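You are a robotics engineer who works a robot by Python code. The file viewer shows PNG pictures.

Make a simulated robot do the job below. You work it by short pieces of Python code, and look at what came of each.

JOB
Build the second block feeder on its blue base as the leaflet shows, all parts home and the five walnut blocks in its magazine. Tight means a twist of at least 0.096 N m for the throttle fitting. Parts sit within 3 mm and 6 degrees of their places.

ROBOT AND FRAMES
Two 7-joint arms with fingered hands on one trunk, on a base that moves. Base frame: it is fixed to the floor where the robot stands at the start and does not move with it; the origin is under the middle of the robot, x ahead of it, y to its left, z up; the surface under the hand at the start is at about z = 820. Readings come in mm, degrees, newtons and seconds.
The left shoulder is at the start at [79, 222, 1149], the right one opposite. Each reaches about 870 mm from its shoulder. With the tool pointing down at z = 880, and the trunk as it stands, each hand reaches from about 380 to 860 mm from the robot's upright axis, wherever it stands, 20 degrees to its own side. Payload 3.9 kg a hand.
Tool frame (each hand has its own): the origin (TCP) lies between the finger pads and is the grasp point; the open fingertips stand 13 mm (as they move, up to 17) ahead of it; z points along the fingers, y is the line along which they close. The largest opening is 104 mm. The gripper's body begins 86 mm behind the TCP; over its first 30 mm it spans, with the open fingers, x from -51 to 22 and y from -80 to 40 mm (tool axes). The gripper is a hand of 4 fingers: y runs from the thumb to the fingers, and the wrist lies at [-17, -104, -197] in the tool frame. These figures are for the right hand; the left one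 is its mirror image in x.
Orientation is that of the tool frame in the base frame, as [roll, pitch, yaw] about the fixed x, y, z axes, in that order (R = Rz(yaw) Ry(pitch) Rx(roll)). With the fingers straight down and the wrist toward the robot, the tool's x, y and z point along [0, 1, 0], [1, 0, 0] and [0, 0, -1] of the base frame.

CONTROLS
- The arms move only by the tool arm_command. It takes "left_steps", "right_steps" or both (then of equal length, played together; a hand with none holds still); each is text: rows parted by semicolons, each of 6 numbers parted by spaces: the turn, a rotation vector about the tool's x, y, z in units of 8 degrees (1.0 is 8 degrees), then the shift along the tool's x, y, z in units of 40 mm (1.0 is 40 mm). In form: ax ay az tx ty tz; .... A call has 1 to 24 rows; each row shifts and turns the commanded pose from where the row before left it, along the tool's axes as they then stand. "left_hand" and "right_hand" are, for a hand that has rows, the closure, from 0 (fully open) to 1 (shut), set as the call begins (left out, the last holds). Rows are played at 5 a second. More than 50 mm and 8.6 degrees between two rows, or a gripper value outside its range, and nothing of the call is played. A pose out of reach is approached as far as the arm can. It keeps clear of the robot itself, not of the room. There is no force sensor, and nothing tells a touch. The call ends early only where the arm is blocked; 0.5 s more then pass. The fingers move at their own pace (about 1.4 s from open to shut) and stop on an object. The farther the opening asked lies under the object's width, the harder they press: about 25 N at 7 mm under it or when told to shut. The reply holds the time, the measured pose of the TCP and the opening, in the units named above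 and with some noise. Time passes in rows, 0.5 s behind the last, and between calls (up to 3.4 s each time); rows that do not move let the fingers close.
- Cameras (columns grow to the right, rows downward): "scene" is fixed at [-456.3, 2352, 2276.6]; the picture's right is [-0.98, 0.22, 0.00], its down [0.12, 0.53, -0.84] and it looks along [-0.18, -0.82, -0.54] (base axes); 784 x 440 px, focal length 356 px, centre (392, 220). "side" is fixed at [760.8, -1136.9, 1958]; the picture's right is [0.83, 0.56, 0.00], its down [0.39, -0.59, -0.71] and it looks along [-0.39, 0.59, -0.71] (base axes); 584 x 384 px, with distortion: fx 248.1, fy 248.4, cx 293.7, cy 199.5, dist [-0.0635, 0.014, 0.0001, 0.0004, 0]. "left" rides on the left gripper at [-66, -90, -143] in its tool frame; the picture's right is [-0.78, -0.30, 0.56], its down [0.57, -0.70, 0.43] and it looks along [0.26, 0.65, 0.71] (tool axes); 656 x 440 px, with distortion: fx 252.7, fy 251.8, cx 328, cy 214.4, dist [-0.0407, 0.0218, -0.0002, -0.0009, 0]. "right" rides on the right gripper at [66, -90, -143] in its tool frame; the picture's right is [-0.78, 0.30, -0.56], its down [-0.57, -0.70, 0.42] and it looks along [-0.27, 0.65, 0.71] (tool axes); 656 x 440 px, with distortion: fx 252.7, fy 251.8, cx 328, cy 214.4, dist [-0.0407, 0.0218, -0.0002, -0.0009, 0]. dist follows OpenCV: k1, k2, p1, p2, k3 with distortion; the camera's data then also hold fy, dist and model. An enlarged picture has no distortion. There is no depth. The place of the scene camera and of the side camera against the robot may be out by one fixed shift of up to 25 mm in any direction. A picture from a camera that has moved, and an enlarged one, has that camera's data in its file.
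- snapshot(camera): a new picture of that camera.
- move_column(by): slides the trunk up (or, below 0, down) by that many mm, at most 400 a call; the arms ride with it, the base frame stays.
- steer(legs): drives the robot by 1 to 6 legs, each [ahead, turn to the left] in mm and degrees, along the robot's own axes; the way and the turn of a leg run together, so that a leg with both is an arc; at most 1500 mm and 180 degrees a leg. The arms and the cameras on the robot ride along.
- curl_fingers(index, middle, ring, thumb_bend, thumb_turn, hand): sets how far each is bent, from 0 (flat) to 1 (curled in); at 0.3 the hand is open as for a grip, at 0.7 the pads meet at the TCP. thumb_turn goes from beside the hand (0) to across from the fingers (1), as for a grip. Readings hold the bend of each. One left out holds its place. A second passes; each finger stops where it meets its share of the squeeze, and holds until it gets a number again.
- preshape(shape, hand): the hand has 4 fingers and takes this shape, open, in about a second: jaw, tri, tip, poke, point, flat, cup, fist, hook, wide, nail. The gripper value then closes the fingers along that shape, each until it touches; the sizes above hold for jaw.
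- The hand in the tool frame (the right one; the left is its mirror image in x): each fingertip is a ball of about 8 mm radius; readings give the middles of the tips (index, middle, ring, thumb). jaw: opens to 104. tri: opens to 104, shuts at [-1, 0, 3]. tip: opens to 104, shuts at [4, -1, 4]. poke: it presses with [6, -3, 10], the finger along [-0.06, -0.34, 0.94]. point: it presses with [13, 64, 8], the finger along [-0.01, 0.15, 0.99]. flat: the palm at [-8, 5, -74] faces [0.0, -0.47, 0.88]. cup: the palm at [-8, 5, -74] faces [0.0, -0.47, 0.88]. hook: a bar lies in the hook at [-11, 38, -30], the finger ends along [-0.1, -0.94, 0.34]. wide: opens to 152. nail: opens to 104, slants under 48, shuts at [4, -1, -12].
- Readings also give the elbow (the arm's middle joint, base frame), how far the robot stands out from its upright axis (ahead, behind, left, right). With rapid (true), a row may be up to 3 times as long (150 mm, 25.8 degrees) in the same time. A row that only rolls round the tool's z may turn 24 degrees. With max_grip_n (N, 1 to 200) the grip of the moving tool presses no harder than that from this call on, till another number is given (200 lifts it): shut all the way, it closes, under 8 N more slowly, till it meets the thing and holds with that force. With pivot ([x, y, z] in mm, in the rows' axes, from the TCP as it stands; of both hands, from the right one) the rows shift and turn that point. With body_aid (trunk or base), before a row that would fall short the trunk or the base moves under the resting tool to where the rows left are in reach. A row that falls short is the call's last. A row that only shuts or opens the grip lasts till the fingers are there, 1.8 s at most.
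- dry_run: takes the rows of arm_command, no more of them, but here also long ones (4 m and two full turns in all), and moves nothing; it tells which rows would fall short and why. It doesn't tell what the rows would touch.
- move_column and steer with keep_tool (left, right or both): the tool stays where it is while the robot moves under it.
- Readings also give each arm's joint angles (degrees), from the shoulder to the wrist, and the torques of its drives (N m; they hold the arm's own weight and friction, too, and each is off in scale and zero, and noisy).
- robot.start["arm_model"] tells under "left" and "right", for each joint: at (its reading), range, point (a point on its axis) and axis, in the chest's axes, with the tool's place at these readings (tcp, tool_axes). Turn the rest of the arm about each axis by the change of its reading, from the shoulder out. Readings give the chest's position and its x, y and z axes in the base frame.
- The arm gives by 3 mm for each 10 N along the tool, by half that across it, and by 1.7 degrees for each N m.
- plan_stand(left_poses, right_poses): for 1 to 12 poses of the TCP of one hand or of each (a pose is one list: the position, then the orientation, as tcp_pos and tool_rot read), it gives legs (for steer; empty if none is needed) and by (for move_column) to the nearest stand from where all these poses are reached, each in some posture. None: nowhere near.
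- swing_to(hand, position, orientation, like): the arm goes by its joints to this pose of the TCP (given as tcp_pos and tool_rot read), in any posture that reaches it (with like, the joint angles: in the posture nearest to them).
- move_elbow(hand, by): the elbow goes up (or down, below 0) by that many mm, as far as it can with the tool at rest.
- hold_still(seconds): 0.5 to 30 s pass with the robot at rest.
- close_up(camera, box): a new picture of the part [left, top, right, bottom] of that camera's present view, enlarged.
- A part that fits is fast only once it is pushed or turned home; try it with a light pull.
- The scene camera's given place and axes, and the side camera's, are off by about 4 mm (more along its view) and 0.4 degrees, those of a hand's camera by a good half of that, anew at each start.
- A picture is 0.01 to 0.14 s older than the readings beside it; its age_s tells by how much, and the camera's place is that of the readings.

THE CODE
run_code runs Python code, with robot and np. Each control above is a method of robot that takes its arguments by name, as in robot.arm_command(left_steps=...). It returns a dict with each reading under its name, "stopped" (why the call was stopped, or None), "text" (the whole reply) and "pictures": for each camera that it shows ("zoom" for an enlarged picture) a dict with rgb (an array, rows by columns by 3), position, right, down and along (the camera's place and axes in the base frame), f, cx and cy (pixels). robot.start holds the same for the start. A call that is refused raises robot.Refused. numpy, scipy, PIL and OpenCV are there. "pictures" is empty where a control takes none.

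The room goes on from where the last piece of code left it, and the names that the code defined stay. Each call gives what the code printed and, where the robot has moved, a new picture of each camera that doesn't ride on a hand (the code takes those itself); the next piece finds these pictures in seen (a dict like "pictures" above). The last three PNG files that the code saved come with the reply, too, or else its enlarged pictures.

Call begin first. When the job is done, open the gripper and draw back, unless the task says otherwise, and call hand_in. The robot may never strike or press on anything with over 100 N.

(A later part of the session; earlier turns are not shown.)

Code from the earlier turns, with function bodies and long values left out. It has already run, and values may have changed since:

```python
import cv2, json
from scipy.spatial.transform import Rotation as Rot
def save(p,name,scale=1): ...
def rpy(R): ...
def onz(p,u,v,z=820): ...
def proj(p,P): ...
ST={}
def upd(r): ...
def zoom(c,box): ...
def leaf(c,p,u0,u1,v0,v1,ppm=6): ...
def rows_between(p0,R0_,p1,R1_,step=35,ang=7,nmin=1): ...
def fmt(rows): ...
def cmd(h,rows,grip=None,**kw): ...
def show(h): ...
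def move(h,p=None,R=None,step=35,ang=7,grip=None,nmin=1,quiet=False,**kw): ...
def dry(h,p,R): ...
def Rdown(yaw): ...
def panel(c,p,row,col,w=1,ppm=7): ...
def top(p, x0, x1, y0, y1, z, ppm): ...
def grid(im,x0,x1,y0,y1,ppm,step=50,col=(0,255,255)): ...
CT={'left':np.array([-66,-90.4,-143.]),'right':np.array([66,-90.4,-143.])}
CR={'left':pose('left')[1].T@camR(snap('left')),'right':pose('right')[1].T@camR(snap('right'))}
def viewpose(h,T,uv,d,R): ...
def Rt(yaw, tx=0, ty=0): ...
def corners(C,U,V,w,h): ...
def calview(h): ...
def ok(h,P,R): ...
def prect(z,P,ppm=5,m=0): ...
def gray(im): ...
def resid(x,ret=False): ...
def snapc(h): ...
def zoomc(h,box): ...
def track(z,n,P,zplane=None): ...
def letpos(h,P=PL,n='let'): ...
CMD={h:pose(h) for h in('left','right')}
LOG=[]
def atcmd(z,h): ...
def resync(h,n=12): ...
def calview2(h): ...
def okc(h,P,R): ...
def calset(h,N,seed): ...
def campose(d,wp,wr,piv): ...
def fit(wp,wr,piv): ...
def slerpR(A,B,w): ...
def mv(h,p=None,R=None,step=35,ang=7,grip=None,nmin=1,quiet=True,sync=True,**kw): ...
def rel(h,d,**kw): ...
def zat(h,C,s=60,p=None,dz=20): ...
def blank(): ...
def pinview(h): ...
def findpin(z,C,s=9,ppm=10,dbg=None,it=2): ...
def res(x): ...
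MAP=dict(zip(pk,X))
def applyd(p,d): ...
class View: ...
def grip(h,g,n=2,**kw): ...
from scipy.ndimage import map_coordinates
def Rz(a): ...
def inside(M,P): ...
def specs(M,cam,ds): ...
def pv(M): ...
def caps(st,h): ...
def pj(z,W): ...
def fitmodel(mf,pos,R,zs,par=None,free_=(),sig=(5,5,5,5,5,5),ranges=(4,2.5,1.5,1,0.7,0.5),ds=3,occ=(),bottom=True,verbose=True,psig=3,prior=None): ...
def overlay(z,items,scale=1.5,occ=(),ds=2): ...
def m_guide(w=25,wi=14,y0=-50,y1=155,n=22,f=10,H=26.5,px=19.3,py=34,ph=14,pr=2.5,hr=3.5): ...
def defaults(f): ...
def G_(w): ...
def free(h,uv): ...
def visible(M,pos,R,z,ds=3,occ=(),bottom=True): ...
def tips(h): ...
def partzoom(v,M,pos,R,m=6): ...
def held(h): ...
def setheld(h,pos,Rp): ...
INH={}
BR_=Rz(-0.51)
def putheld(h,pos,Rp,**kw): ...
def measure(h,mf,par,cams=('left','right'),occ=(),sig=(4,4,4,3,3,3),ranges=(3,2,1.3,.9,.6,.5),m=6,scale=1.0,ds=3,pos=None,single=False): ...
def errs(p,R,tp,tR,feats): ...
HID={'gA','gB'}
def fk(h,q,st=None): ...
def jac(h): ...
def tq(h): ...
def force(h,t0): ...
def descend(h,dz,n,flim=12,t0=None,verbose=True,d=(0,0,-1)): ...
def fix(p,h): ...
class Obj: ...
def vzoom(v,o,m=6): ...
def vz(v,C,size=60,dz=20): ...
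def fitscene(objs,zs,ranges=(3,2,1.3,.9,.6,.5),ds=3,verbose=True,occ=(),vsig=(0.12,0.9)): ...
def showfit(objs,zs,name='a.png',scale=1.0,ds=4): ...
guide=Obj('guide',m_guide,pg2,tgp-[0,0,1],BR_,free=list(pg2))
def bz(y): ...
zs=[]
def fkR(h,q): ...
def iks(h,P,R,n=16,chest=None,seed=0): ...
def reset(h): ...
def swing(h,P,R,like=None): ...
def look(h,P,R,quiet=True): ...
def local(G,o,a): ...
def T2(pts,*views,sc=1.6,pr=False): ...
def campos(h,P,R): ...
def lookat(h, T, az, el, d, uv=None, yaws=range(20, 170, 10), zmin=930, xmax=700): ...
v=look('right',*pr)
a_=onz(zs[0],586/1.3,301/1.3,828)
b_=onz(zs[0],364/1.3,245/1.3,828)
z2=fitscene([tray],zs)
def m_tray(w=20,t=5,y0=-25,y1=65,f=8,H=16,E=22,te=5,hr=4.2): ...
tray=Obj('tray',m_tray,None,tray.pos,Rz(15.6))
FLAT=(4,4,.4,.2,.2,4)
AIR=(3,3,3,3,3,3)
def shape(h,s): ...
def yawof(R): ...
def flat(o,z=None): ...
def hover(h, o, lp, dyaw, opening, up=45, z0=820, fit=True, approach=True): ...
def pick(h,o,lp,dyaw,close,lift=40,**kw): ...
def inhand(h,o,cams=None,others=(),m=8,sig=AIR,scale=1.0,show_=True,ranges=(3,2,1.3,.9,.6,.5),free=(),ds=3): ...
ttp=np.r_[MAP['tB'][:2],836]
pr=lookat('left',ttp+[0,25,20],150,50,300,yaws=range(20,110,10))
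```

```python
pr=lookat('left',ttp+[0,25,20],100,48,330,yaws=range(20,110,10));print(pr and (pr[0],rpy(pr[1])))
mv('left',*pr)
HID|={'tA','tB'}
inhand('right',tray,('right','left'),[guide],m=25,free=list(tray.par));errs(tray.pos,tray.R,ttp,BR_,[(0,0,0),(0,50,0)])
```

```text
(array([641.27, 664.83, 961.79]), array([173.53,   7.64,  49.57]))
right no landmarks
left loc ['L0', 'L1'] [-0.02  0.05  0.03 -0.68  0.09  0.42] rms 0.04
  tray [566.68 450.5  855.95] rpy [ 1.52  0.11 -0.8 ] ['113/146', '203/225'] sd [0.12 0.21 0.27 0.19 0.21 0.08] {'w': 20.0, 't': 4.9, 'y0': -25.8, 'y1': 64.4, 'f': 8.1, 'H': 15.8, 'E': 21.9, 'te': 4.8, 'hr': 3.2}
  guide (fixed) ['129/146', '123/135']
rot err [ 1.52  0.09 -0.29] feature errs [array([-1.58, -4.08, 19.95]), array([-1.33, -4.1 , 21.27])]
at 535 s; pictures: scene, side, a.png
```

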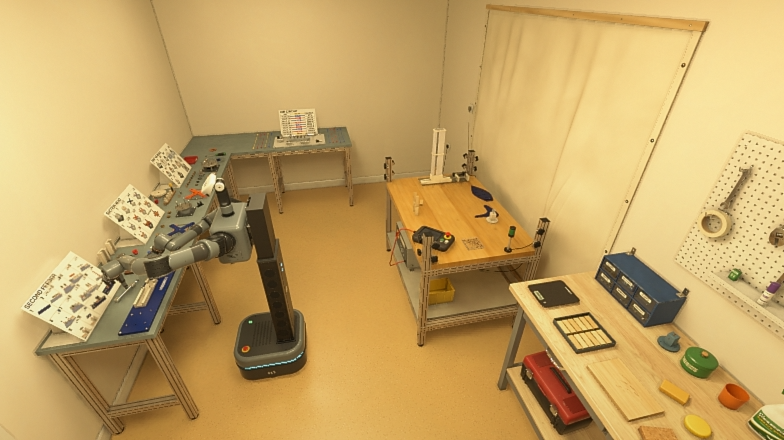

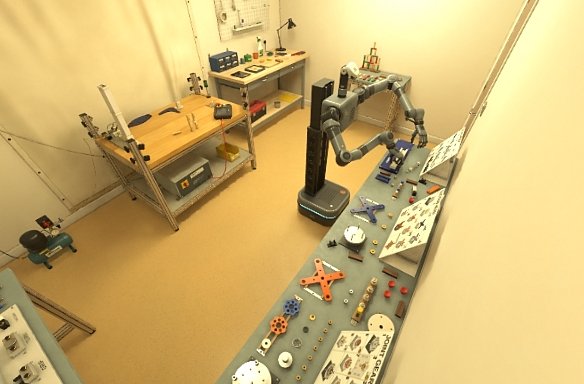

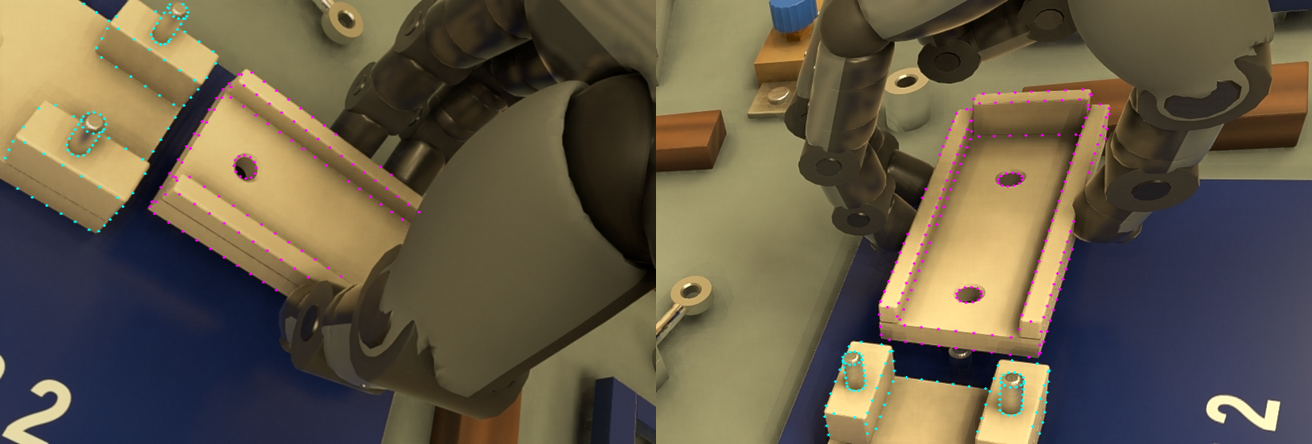

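```python
tray.par.update(y0=-25.4,y1=64.7,hr=3.3)
putheld('right',ttp+[0,-0.7,9.5],BR_,step=4,sync=False)
inhand('right',tray,('right','left'),[guide],m=25);errs(tray.pos,tray.R,ttp,BR_,[(0,0,0),(0,50,0)])
putheld('right',ttp+[0,0,8.5],BR_,step=4,sync=False)
inhand('right',tray,('right','left'),[guide],m=25,show_=False);errs(tray.pos,tray.R,ttp,BR_,[(0,0,0),(0,50,0)])
t0=descend('right',13.5,9,flim=9)
inhand('right',tray,('right','left'),[guide],m=25,ranges=(5,3,2,1.3,.9,.6));errs(tray.pos,tray.R,ttp,BR_,[(0,0,0),(0,50,0)])
```

```text
right no landmarks
left loc ['L0', 'L1'] [-0.01  0.02  0.04 -0.32 -0.97 -0.29] rms 0.05
  tray [568.21 453.1  845.68] rpy [-0.78  0.22 -0.35] ['118/145', '178/211'] sd [0.11 0.1  0.19 0.15 0.21 0.08] 
  guide (fixed) ['121/134', '142/158']
rot err [-0.78  0.22  0.16] feature errs [array([-0.06, -1.48,  9.68]), array([-0.2 , -1.48,  9.  ])]
right no landmarks
left loc ['L0', 'L1'] [ 0.02  0.04  0.04 -0.58 -0.36 -0.32] rms 0.05
  tray [568.72 454.06 844.83] rpy [-0.24  0.4   0.57] ['116/144', '181/218'] sd [0.11 0.1  0.19 0.15 0.2  0.08] 
  guide (fixed) ['122/139', '146/160']
rot err [-0.24  0.39  1.08] feature errs [array([ 0.46, -0.53,  8.83]), array([-0.48, -0.53,  8.62])]
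  z 857.5 err [-0.97 -0.17  0.14] F [0. 0. 0.] w 35.2
  z 856.0 err [-1.07  0.23  0.14] F [-0.7  0.3 -0.3] w 35.2
  z 854.5 err [-0.27 -0.17 -0.56] F [ 0.8  0.4 -0.9] w 35.2
  z 853.0 err [ 0.03 -1.07 -1.86] F [ 0.8  0.4 -0.5] w 35.2
  z 851.5 err [ 0.13  0.23 -0.06] F [ 1.4  0.4 -0.9] w 35.2
  z 850.0 err [-0.17 -0.27 -0.76] F [ 0.9  0.2 -1.3] w 35.2
  z 848.5 err [-0.07 -0.17  0.34] F [ 2.1  1.4 -5.4] w 35.2
  z 847.0 err [-0.17  0.13  3.04] F [ 0.1  0.7 -5.6] w 35.6
right cmd [569.87 472.67 845.46] err [-0.07  0.23  4.24] [ 0.32 -0.01  0.  ] w 35.6
  z 845.5 err [-0.07  0.23  4.24] F [ 1.2  2.1 -8.6] w 35.6
right no landmarks
left loc ['L0', 'L1'] [-0.02  0.07  0.01 -1.05 -0.02  0.29] rms 0.03
  tray [568.3  454.68 836.29] rpy [-0.21 -0.07 -0.55] ['106/124', '147/171'] sd [0.14 0.14 0.22 0.24 0.26 0.11] 
  guide (fixed) ['103/113', '150/173']
rot err [-0.21 -0.07 -0.04] feature errs [array([0.04, 0.09, 0.29]), array([0.07, 0.09, 0.11])]
at 543 s; pictures: scene, side, a.png
```

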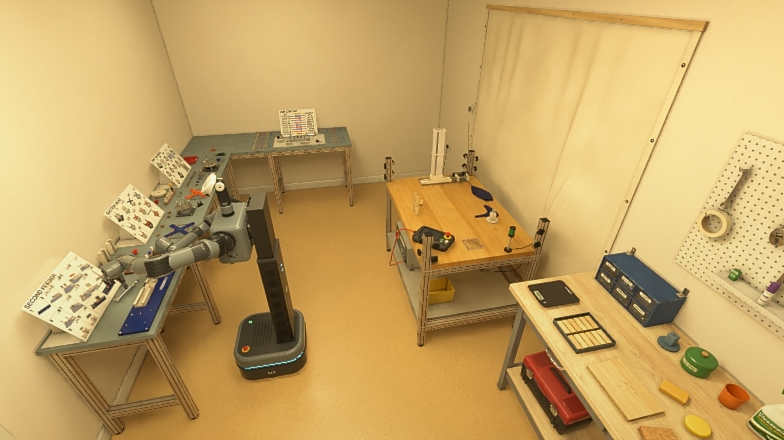

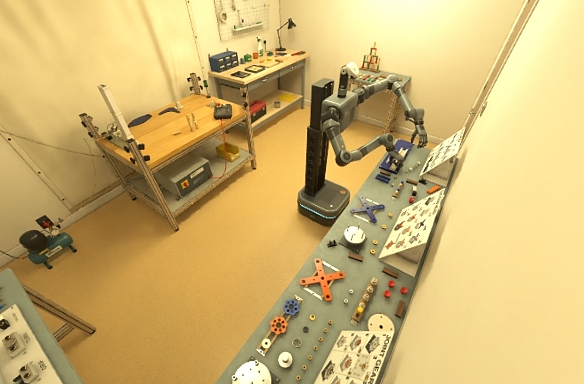

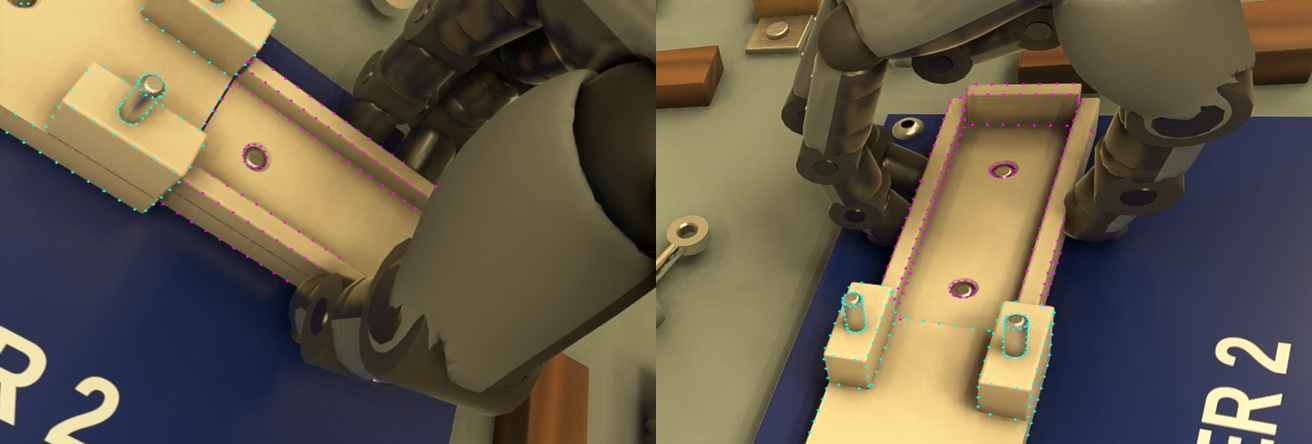

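```python
rel('right',[0,0,4.5],sync=False);t1=tq('right')
descend('right',3,3,d=(0,0,1),t0=t1,flim=6)
o=Obj('t',m_tray,tray.par,ttp+[0,0,1],BR_);fitscene([o,guide],[vzoom(View(c,verbose=False),o,25) for c in('right','left')])
blank()
```

```text
z 851.0 err [-0.17  0.13 -0.46] F [ 2.3  0.3 -0. ] w 35.6
  z 852.0 err [-1.37 -0.27 -1.96] F [2.8 0.  2.6] w 35.8
  z 853.0 err [-1.27 -0.27 -2.66] F [ 4.1 -0.   4.4] w 35.3
  t [568.25 454.75 836.3 ] rpy [-0.08  0.02 -0.57] ['96/120', '147/173'] sd [0.13 0.13 0.21 0.24 0.23 0.1 ] 
  guide (fixed) ['104/121', '152/170']
at 545 s; pictures: scene, side, x.png
```

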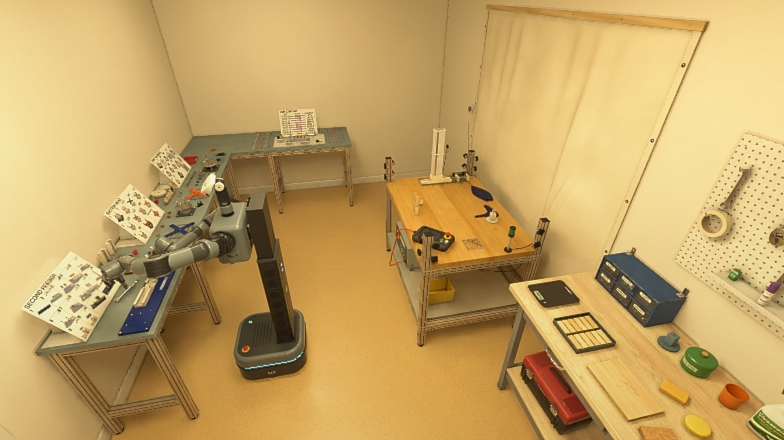

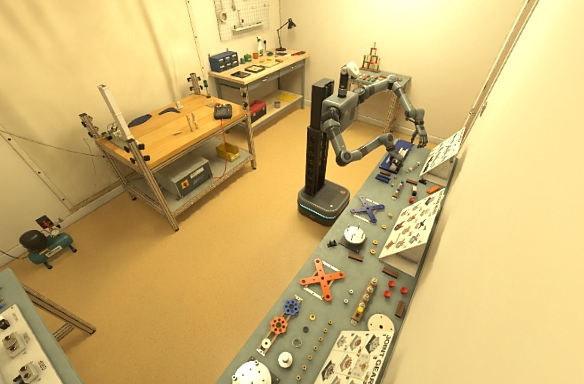

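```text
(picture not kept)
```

```python
rel('right',[0,0,-7],step=3,sync=False);rel('right',[0,0,4],sync=False)
grip('right',G_(56),2);rel('right',[0,0,60],step=15);tray.fixed=True;tray.free=[];tray.pos=np.array([568.27,454.7,836.2]);tray.R=Rz(-0.55)
mv('right',[560,330,1000],Rt(90))
P=guide.w([0,70,20]);mv('left',P+[0,0,90],Rt(89.6),grip=G_(68));mv('left',P+[0,0,30],step=20);mv('left',P,step=10)
grip('left',G_(41),3);tips('left')
rel('left',[0,0,0.5],sync=False);t1=tq('left')
descend('left',4,4,d=(0,0,1),t0=t1,flim=6)
o=Obj('g',m_guide,guide.par,guide.pos,guide.R);fitscene([o,tray],[vzoom(View(c,verbose=False),o,25) for c in('right','left')])
blank()
```

```text
left w 43.7 [[-9.0, 30.7, 3.9], [10.9, 30.6, 3.9], [32.0, 29.4, 1.2], [0.2, -32.7, 2.4]] tq [14.12, 2.36, 6.91, 0.01, -1.13, -0.19, 0.24]
  z 857.1 err [-0.18 -0.41 -2.2 ] F [1.  0.5 1.3] w 43.9
  z 858.1 err [ 0.12  0.69 -1.5 ] F [-1.3  1.6  5.7] w 43.8
  z 859.1 err [ 0.22  0.49 -2.5 ] F [ 1.1 -0.4  4.9] w 43.8
  z 860.1 err [ 0.62  0.39 -3.1 ] F [ 2.2 -1.6  8. ] w 44.3
  force limit
  g [569.55 570.19 836.03] rpy [-0.18 -0.13 -0.3 ] ['202/278', '335/408'] sd [0.09 0.11 0.16 0.08 0.11 0.04] 
  tray (fixed) ['137/199', '68/94']
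at 562 s; pictures: scene, side, x.png
```

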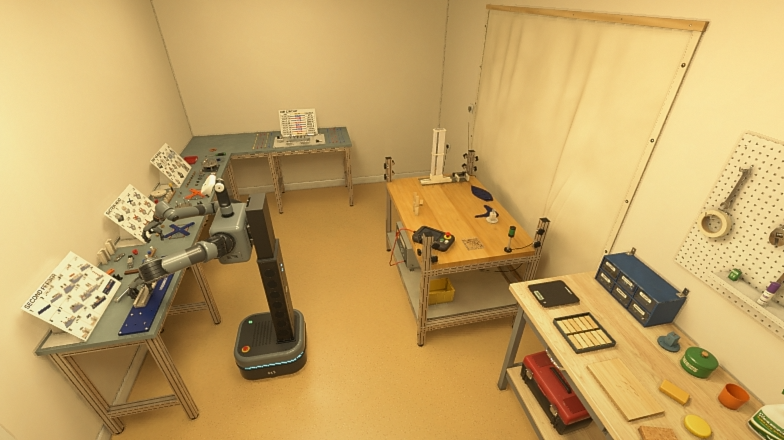

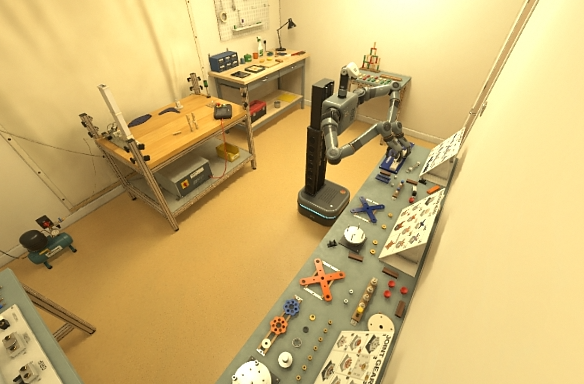

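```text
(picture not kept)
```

```python
rel('left',[0,0,-8],step=3,sync=False);rel('left',[0,0,4],sync=False)
grip('left',G_(68),2);rel('left',[0,0,80],step=15)
mv('left',[560,800,1060],Rt(90))
C=np.array([797,440,832.]);zs=[]
for az,el in[(-165,45),(-115,50)]:
    pr=lookat('right',C,az,el,300,xmax=760,zmin=950);print(pr and (pr[0],rpy(pr[1])))
    v=look('right',*pr);zs.append(vz(v,C,[70,50],40))
save(np.hstack([z['rgb'] for z in zs]),'a.png');save(v.p,'b.png',1.3)
```

```text
(array([732.58, 312.07, 953.54]), array([161.56,  12.71,  96.16]))
None
Traceback (most recent call last):
  File "code58", line 8, in <module>
    v=look('right',*pr);zs.append(vz(v,C,[70,50],40))
TypeError: Value after * must be an iterable, not NoneType
at 570 s; pictures: scene, side, 1109_zoom.png
```

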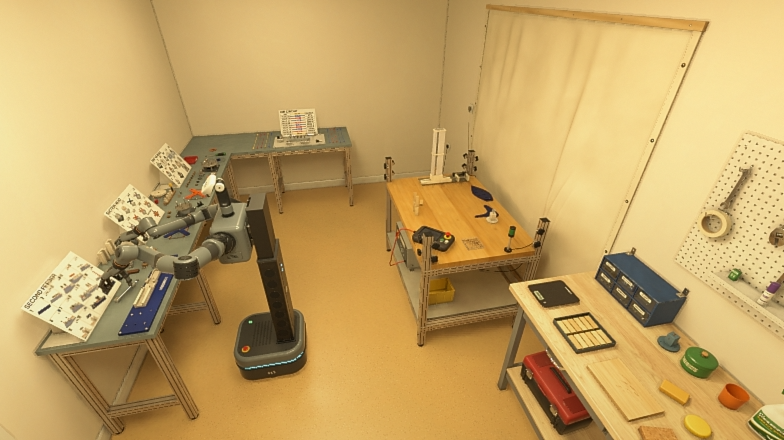

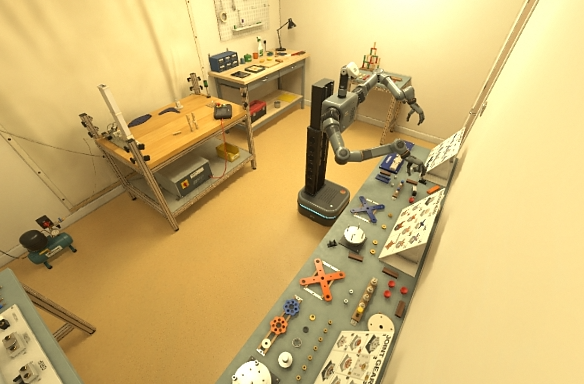

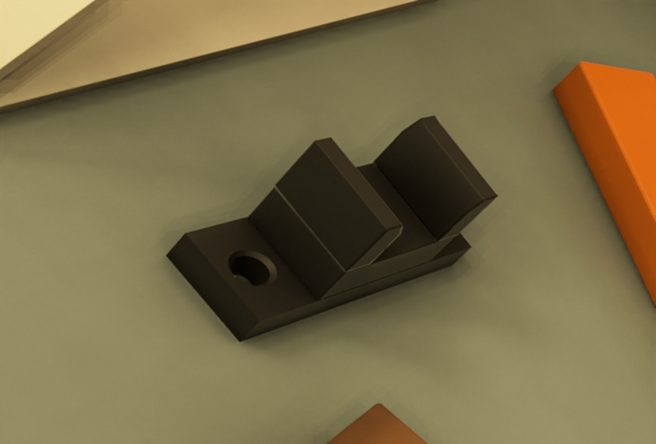

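```python
mv('right',[560,300,1030],Rt(90))
def margin(h,P,R,stand,dz=0,n=6):
    # stand=(x,y,heading)
    H=Rz(stand[2]);C=np.array(ST['chest axes']).T;c0=np.array(ST['chest position'])
    Pc=H.T@(np.array(P,float)-[stand[0],stand[1],c0[2]+dz])
    o=iks(h,c0+C@Pc,C@H.T@R,n)
    o=[x for x in o if x[1][5]<0 and x[1][1]>15]
    return (round(o[0][0]),np.round(o[0][1]).astype(int).tolist()) if o else None
for stand,dz in[((150,520,0),0),((150,520,0),100),((150,520,-25),50)]:
    print(stand,dz)
    for h,P,yaw in[('right',[797,440,850],90),('left',[797,440,850],90),('right',[572,852,870],90),('left',[572,852,870],90),('left',[504,810,860],90),('right',[880,395,840],65),('right',[570,570,860],90),('left',[570,570,860],90),('right',[920,245,890],90),('right',[570,570,1000],90)]:
        print('  ',h,P,yaw,margin(h,P,Rt(yaw),stand,dz))
```

```text
(150, 520, 0) 0
   right [797, 440, 850] 90 (44, [67, 49, -80, 100, 40, -63, 79])
   left [797, 440, 850] 90 (45, [75, 23, -82, 81, 41, -70, 85])
   right [572, 852, 870] 90 None
   left [572, 852, 870] 90 (2, [10, 124, -51, 142, 17, -25, 98])
   left [504, 810, 860] 90 None
   right [880, 395, 840] 65 (46, [70, 37, -80, 74, 43, -69, 89])
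   right [570, 570, 860] 90 (13, [77, 38, -94, 131, 35, -90, 116])
   left [570, 570, 860] 90 (3, [45, 53, -75, 141, 18, -93, 93])
   right [920, 245, 890] 90 (60, [62, 49, -59, 68, 57, -55, 35])
   right [570, 570, 1000] 90 (6, [109, 48, -91, 138, 67, -82, 117])
(150, 520, 0) 100
   right [797, 440, 850] 90 (55, [60, 42, -85, 89, 30, -55, 83])
   left [797, 440, 850] 90 None
   right [572, 852, 870] 90 None
   left [572, 852, 870] 90 (13, [-1, 99, -49, 131, 5, -33, 91])
   left [504, 810, 860] 90 (5, [-4, 102, -57, 139, -13, -40, 105])
   right [880, 395, 840] 65 (51, [63, 28, -83, 60, 37, -60, 91])
   right [570, 570, 860] 90 (23, [31, 25, -76, 114, -2, -92, 86])
   left [570, 570, 860] 90 (17, [22, 42, -69, 127, -2, -85, 81])
   right [920, 245, 890] 90 None
   right [570, 570, 1000] 90 (10, [88, 40, -95, 134, 44, -88, 119])
(150, 520, -25) 50
   right [797, 440, 850] 90 None
   left [797, 440, 850] 90 (39, [62, 60, -86, 105, 34, -69, 102])
   right [572, 852, 870] 90 None
   left [572, 852, 870] 90 (16, [130, 64, 131, 128, -61, -52, -153])
   left [504, 810, 860] 90 (5, [121, 66, 133, 139, -55, -66, -167])
   right [880, 395, 840] 65 None
   right [570, 570, 860] 90 None
   left [570, 570, 860] 90 None
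   right [920, 245, 890] 90 None
   right [570, 570, 1000] 90 (26, [109, 17, -91, 118, 59, -72, 109])
at 572 s; pictures: scene, side
```

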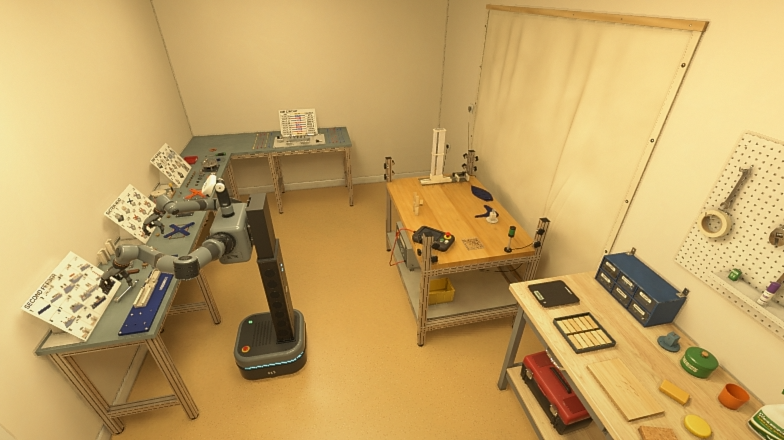

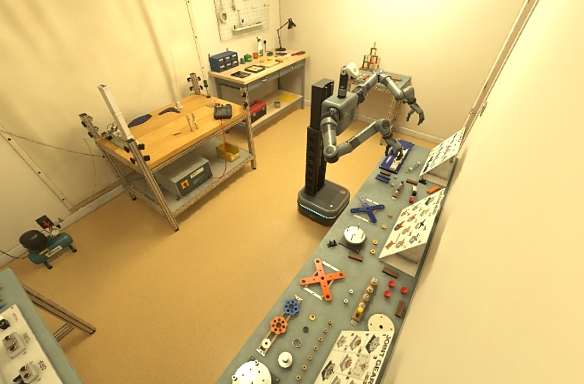

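```python
def stand(): return np.array(ST['robot x, y, heading'],float)
def drive(legs):
    r=upd(robot.steer(legs=[[float(a),float(b)] for a,b in legs]))
    if r['stopped']: print('STOPPED',r['stopped'])
    for h in CMD: reset(h)
    print('stand',stand(),'chest',ST['chest position'],np.degrees(np.arctan2(ST['chest axes'][0][1],ST['chest axes'][0][0])).round(2))
mv('left',[520,800,1060],Rt(90));mv('right',[520,300,1030],Rt(90))
drive([[130,0]])
for h in('left','right'): v=View(h)
pr=lookat('right',C,-115,50,300,xmax=800,zmin=950);print(pr and (pr[0],rpy(pr[1])))
v=look('right',*pr,quiet=False);zs.append(vz(v,C,[70,50],40))
save(np.hstack([(255*(z['rgb']/255.)**0.6).astype(np.uint8) for z in zs]),'a.png');save(v.p,'b.png',1.3)
```

```text
stand [147.2 514.7  -1.1] chest [143.5, 516.7, 1147.9] -1.32
left loc ['cAo', 'cAi', 'cBo', 'cBi'] [ 0.01 -0.    0.04 -0.06 -0.09  0.61] rms 0.03
right no landmarks
None
Traceback (most recent call last):
  File "code60", line 12, in <module>
    v=look('right',*pr,quiet=False);zs.append(vz(v,C,[70,50],40))
TypeError: Value after * must be an iterable, not NoneType
at 575 s; pictures: scene, side, 1118_zoom.png, 1119_zoom.png, 1120_zoom.png
```

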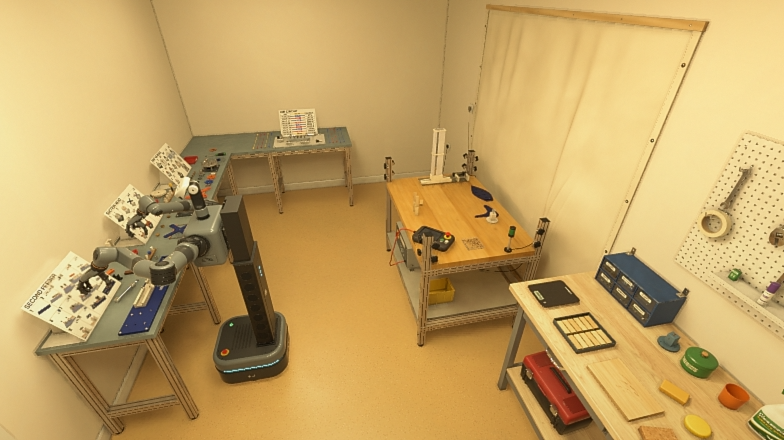

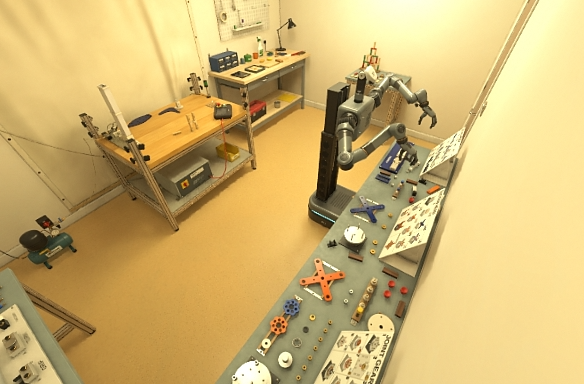

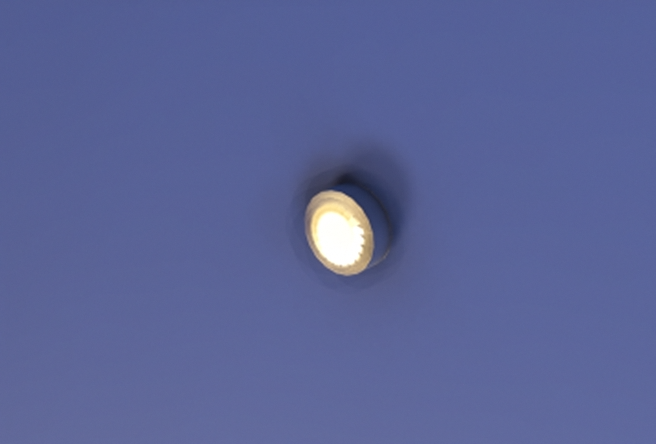

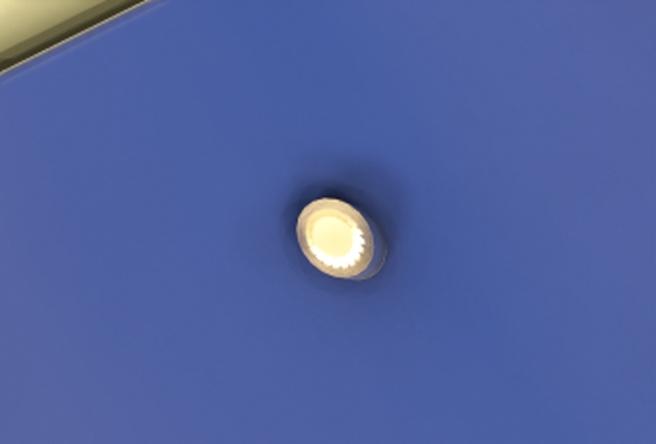

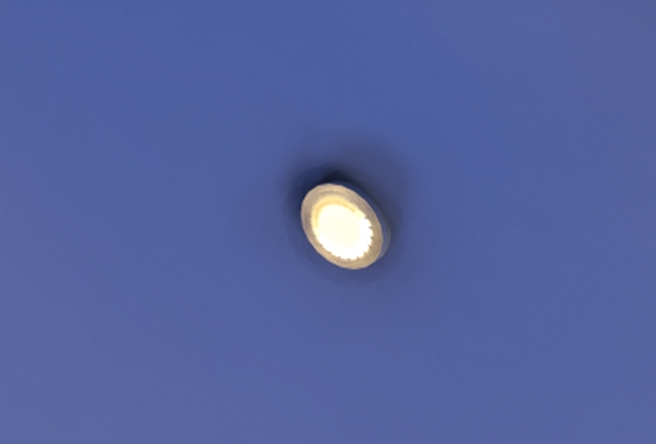

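```python
v=look('right',[800,255,965],Rt(105));print(proj(v.p,C));zs.append(vz(v,C,[70,50],40))
def gam(im,g=0.6): return (255*(im/255.)**g).astype(np.uint8)
save(np.hstack([gam(z['rgb']) for z in zs]),'a.png');save(v.p,'b.png',1.3)
```

```text
right cmd [800. 255. 965.] err [ 2.7  0.9 -4.1] [-0.16  0.58  0.  ] w 55.5
[129.25 173.8 ]
at 576 s; pictures: scene, side, a.png, b.png
```

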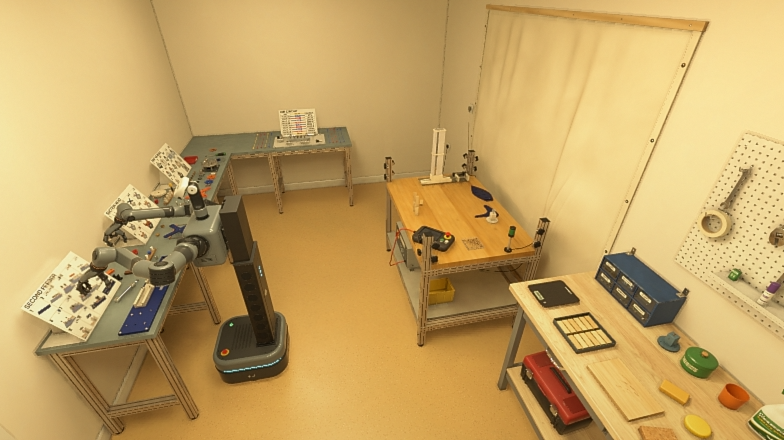

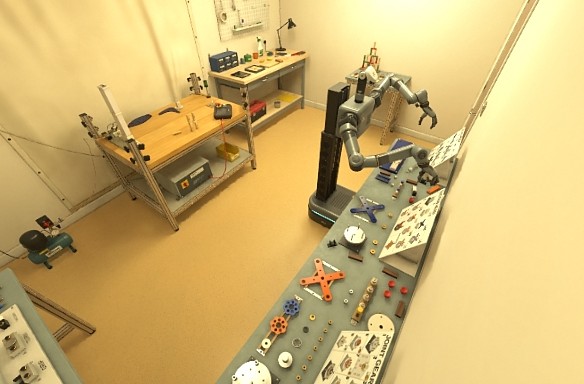

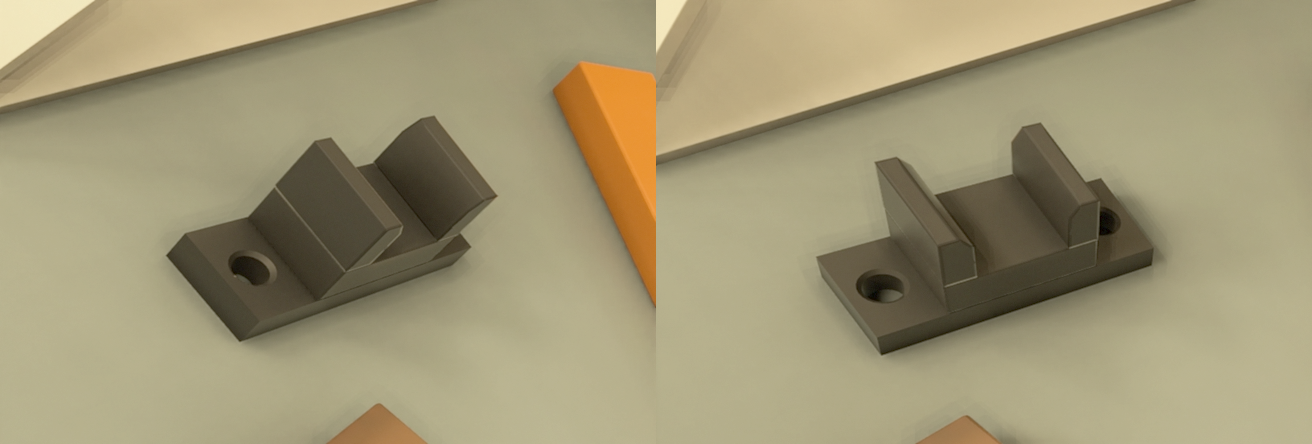

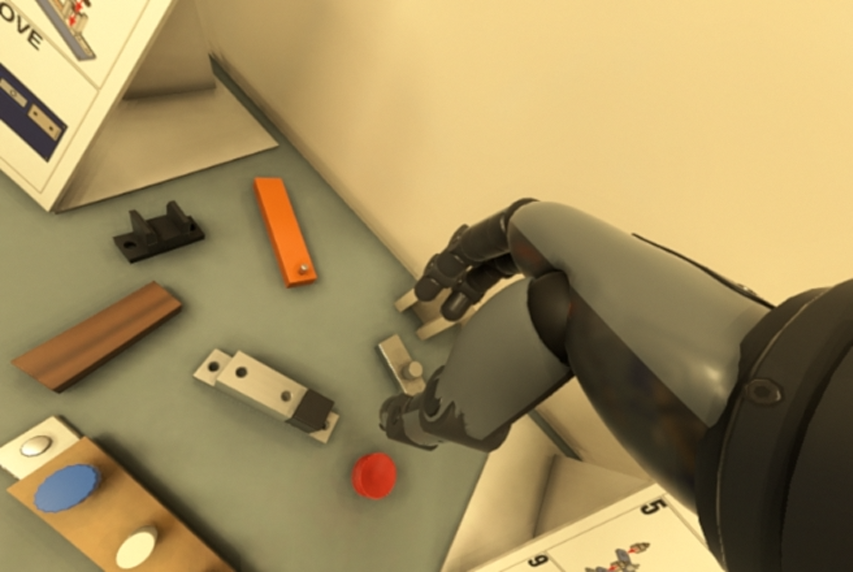

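```python
G=T2({'h':(252,267,224,286),'nl':(186,233,161,257),'nr':(259,320,223,337),'nrb':(241,341,226,354),'fr':(471,246,497,249),'w1l':(315,141,219,162),'w1r':(387,231,283,245),'w2r':(497,196,443,202),'w2l':(434,116,384,123),'fl':(346,271,289,285)},zs[0],zs[1],sc=1)
local(G,'nr','fr')
```

```text
L 51.0 yaw -98.03 [763.65 430.92 828.42]
   h [ -9.6   4.9 829.8]
   nl [-19.4  -0.6 829.1]
   nr [  0.    0.  828.4]
   nrb [  0.3  -0.2 821.4]
   fr [ -0.   51.  829.5]
   w1l [-19.6  11.2 855.6]
   w1r [  0.   11.6 855.3]
   w2r [  0.   39.1 855.5]
   w2l [-19.7  38.8 855.8]
   fl [  0.   11.7 840.3]
at 576 s; pictures: none, as the robot has not moved
```

```python
def m_clip(L=26,w=10,f=8,b=14,g=8.7,s=19.5,H=35,hr=3.8,t=2):
    return [('b',-L,L,-w,w,0,f),('b',-b,b,-w,w,f,s),('b',g,b,-w,w,s,H-t),('b',-b,-g,-w,w,s,H-t),('b',g+t,b,-w,w,H-t,H),('b',-b,-g-t,-w,w,H-t,H),('h',20,0,hr,f),('h',-20,0,hr,f)]
clip=Obj('clip',m_clip,None,[790.3,437.1,820.5],Rz(-8),sig=(3,3,.6,.3,.3,3),free=[k for k in defaults(m_clip) if k!='t'],psig=1.5)
z2=fitscene([clip],zs,ranges=(2,1.3,.9,.6,.4),ds=2);showfit([clip],z2,'b.png',ds=2.5);flat(clip,820)
mv('right',[770,400,960],Rt(82))
hover('right',clip,[0,1,30.5],90,50,up=35,approach=False)
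```

```text
clip [790.59 437.55 820.47] rpy [-0.03  0.   -7.4 ] ['209/227', '208/236'] sd [0.84 0.78 0.54 0.16 0.16 0.13] {'L': 26.0, 'w': 10.0, 'f': 7.9, 'b': 14.0, 'g': 8.4, 's': 18.8, 'H': 34.2, 'hr': 4.0}
  clip [791.06 437.59 820.  ] rpy [-0.12  0.04 -7.46] ['114/126'] sd [0.98 0.98 0.37 0.17 0.17 0.21] 
moved [0.47 0.03 0.  ] view corr [ 0.04 -0.02 -0.   -0.02 -0.    0.01]
at 579 s; pictures: scene, side, b.png, a.png
```

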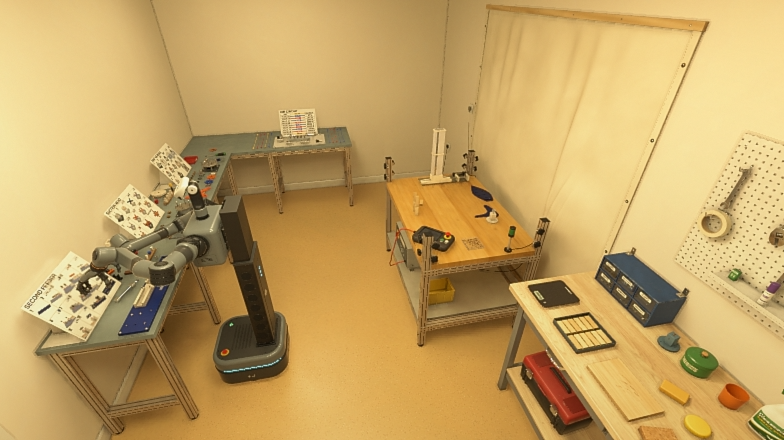

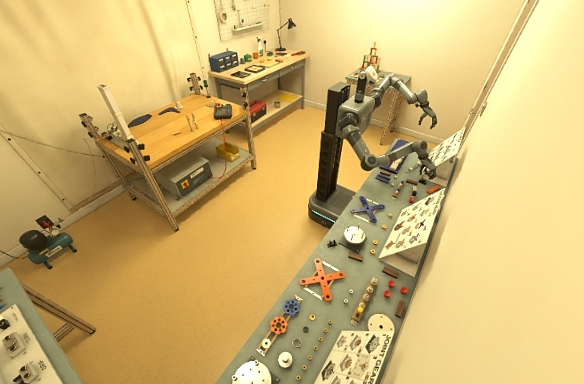

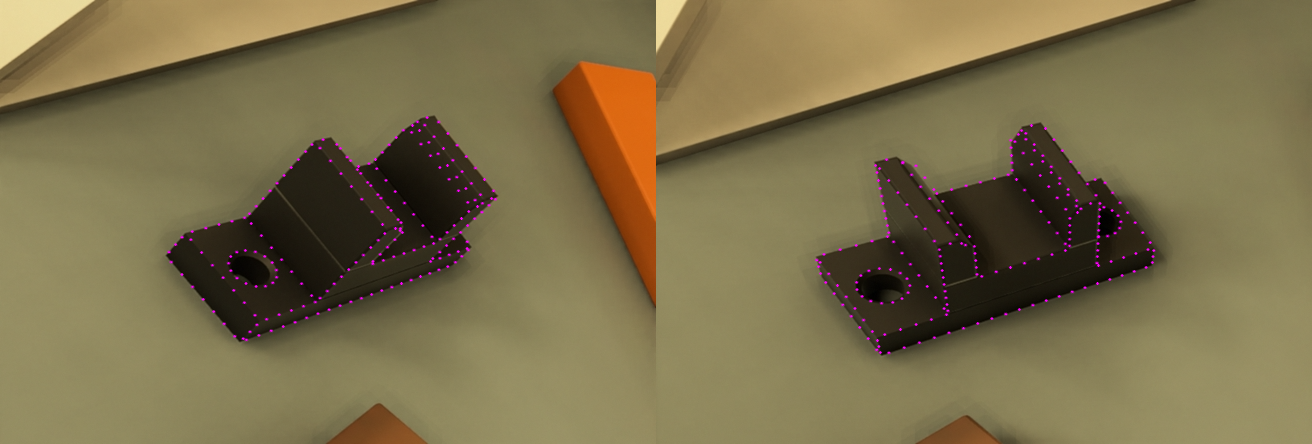

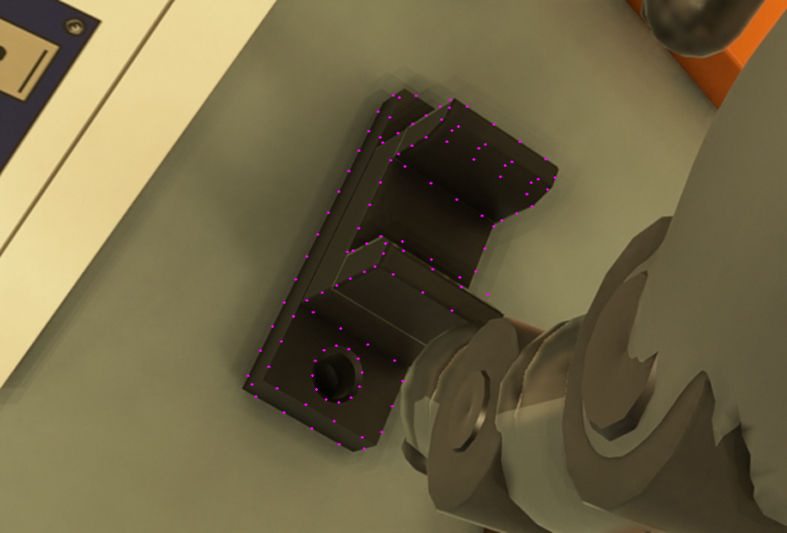

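```python
pick('right',clip,[0,1,30.5],90,20,lift=40)
inhand('right',clip,ds=2,m=15,scale=1.2)
print(INH['right'][0],rpy(Rt(90)@INH['right'][1]))
```

```text
F down [-0.21 -0.3   0.5 ] err [-0.69  0.02 -0.3 ]
right w 23.1 [[8.5, 17.2, 3.2], [-11.2, 18.1, 3.3], [-30.5, -6.3, -63.5], [1.0, -17.8, 2.3]] tq [17.66, 1.16, 8.56, 3.49, -1.56, 0.42, -0.01]
right w 23.2 [[8.5, 17.2, 3.2], [-11.5, 20.7, 3.9], [-29.8, -5.3, -64.2], [0.0, -18.4, 2.3]] tq [17.46, 2.15, 9.38, 3.51, -1.47, 0.47, -0.05]
right no landmarks
  clip [791.58 436.94 860.57] rpy [-0.2  -0.95 -9.94] ['39/58'] sd [1.07 1.04 1.42 0.59 0.75 0.38] 
[-1.63  0.68 29.89] [-0.22 -0.88 -2.47]
at 585 s; pictures: scene, side, a.png
```

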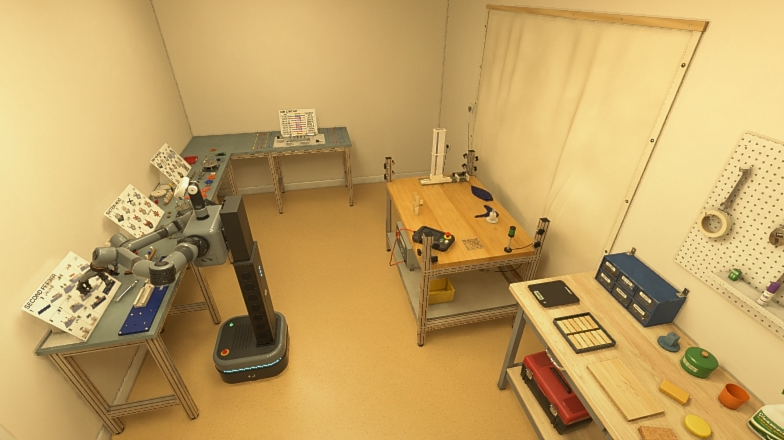

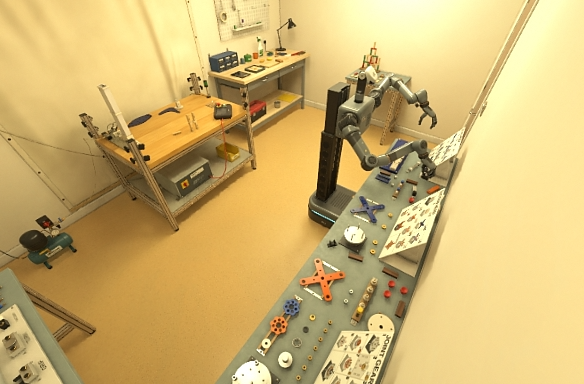

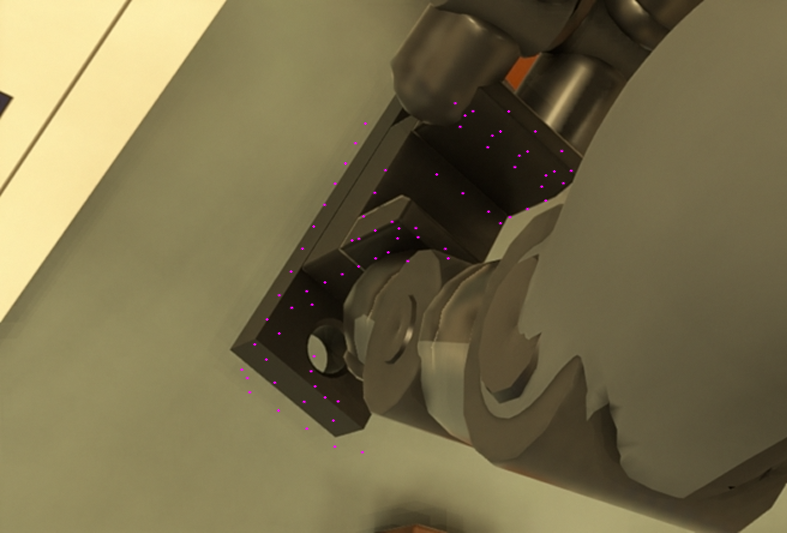

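```python
def edgemap(z,blur):
    g=cv2.GaussianBlur(np.sqrt(z['rgb'].astype(np.float32)),(0,0),1.0)
    gx=cv2.Sobel(g,cv2.CV_32F,1,0)/8;gy=cv2.Sobel(g,cv2.CV_32F,0,1)/8
    a=(gx*gx).sum(2);b=(gy*gy).sum(2);c=(gx*gy).sum(2);m=np.sqrt(a+b)+1e-6
    s=np.clip((m-0.05)/0.25,0,1)/(m*m)
    return [cv2.GaussianBlur(x*s,(0,0),blur) for x in(a-b,2*c)]
def coarse(o,zs,others=(),sig=(3,3,3,5,5,10),n=1500,piv=(0,0,0),seed=0):
    rng=np.random.default_rng(seed);sig=np.array(sig,float);c0=o.w(piv);M=o.M;S=[]
    for z in zs:
        I,A,T,w=visible(M,o.pos,o.R,z,2.5,[x.t() for x in others])
        if len(I)>3: S.append((z,np.einsum('nij,nj->ni',A,pv(M)[I])@o.R.T+o.pos-c0,T@o.R.T,w,pj(z,c0[None])[1][0]))
    def score(X,E):
        Rs=Rot.from_rotvec(np.radians(X[:,3:])).as_matrix();tot=0
        for (z,P,T,w,sc),e in zip(S,E):
            W=np.einsum('kij,nj->kni',Rs,P)+c0+X[:,None,:3];Tw=np.einsum('kij,nj->kni',Rs,T)
            uv=pj(z,W.reshape(-1,3))[0];t=pj(z,(W+Tw*.5).reshape(-1,3))[0]-uv;t/=np.linalg.norm(t,axis=1)[:,None]+1e-9
            c2=t[:,1]**2-t[:,0]**2;s2=-2*t[:,0]*t[:,1]
            val=map_coordinates(e[0],[uv[:,1],uv[:,0]],order=1)*c2+map_coordinates(e[1],[uv[:,1],uv[:,0]],order=1)*s2
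            tot=tot+(val.reshape(len(X),-1)*w).sum(1)
        return tot
    X=rng.normal(size=(n,6))*sig;X[0]=0
    for bl,f in[(1.5,.35),(1.0,.2),(0.7,.12),(0.45,.07),(0.3,.04),(0.25,0)]:
        E=[edgemap(z,max(1,bl/sc)) for z,_,_,_,sc in S];s=score(X,E);s=s*(1-0.01*((X/sig)**2).sum(1));i=np.argsort(-s)[:30]
        best=X[i[0]];X=np.repeat(X[i],n//30,0);X[1:]+=rng.normal(size=X[1:].shape)*sig*f
    dR=Rot.from_rotvec(np.radians(best[3:])).as_matrix();o.pos=c0+best[:3]+dR@(o.pos-c0);o.R=dR@o.R;print('  coarse',best)
def inhand(h,o,cams=None,others=(),m=8,sig=AIR,scale=1.0,show_=True,ranges=(2,1.3,.9,.6,.5),free=(),ds=3,co=None,piv=None):
    o.pos,o.R=held(h);o.sig=np.array(sig,float);o.free=list(free)
    zs=[vzoom(View(c,verbose=False),o,m) for c in (cams or (h,))]
    if co is not None: coarse(o,zs,others,co,piv=o.R.T@(CMD[h][0]-o.pos) if piv is None else piv)
    z=fitscene([o]+list(others),zs,ranges=ranges,ds=ds);setheld(h,o.pos,o.R);inhand.zs=z
    if show_: showfit([o]+list(others),z,scale=scale,ds=max(2.5,ds))
mv('right',[740,410,960],step=25);mv('right',[660,480,960],Rt(90))
pr=lookat('left',CMD['right'][0]-[0,0,15],110,25,260,yaws=range(20,110,10),zmin=940);print(pr and (pr[0],rpy(pr[1])))
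if pr: mv('left',*pr)
inhand('right',clip,('right','left'),ds=2,m=15,co=(3,3,3,5,5,10));tips('right')
print(INH['right'][0],rpy(Rt(90)@INH['right'][1]))
```

```text
None
Traceback (most recent call last):
  File "code34", line 27, in partzoom
    return v.box(boxfor(v.p,np.array(pts,float)@R.T+pos,m=m))
           ~~~~~^^^^^^^^^^^^^^^^^^^^^^^^^^^^^^^^^^^^^^^^^^^^^
  File "code28", line 37, in box
    def box(s,b): return applyd(zoomc(s.h,b),s.d)
                                ~~~~~^^^^^^^
  File "code21", line 10, in zoomc
    def zoomc(h,box): return fix(zoom(h,box),h)
                                 ~~~~^^^^^^^
  File "code8", line 12, in zoom
    return robot.close_up(camera=c,box=[int(x) for x in box])['pictures']['zoom']
           ~~~~~~~~~~~~~~^^^^^^^^^^^^^^^^^^^^^^^^^^^^^^^^^^^^
Refused: 666 is not a number from 0 to 656
at 587 s; pictures: scene, side, 1148_zoom.png, 1149_zoom.png, 1150_zoom.png
```

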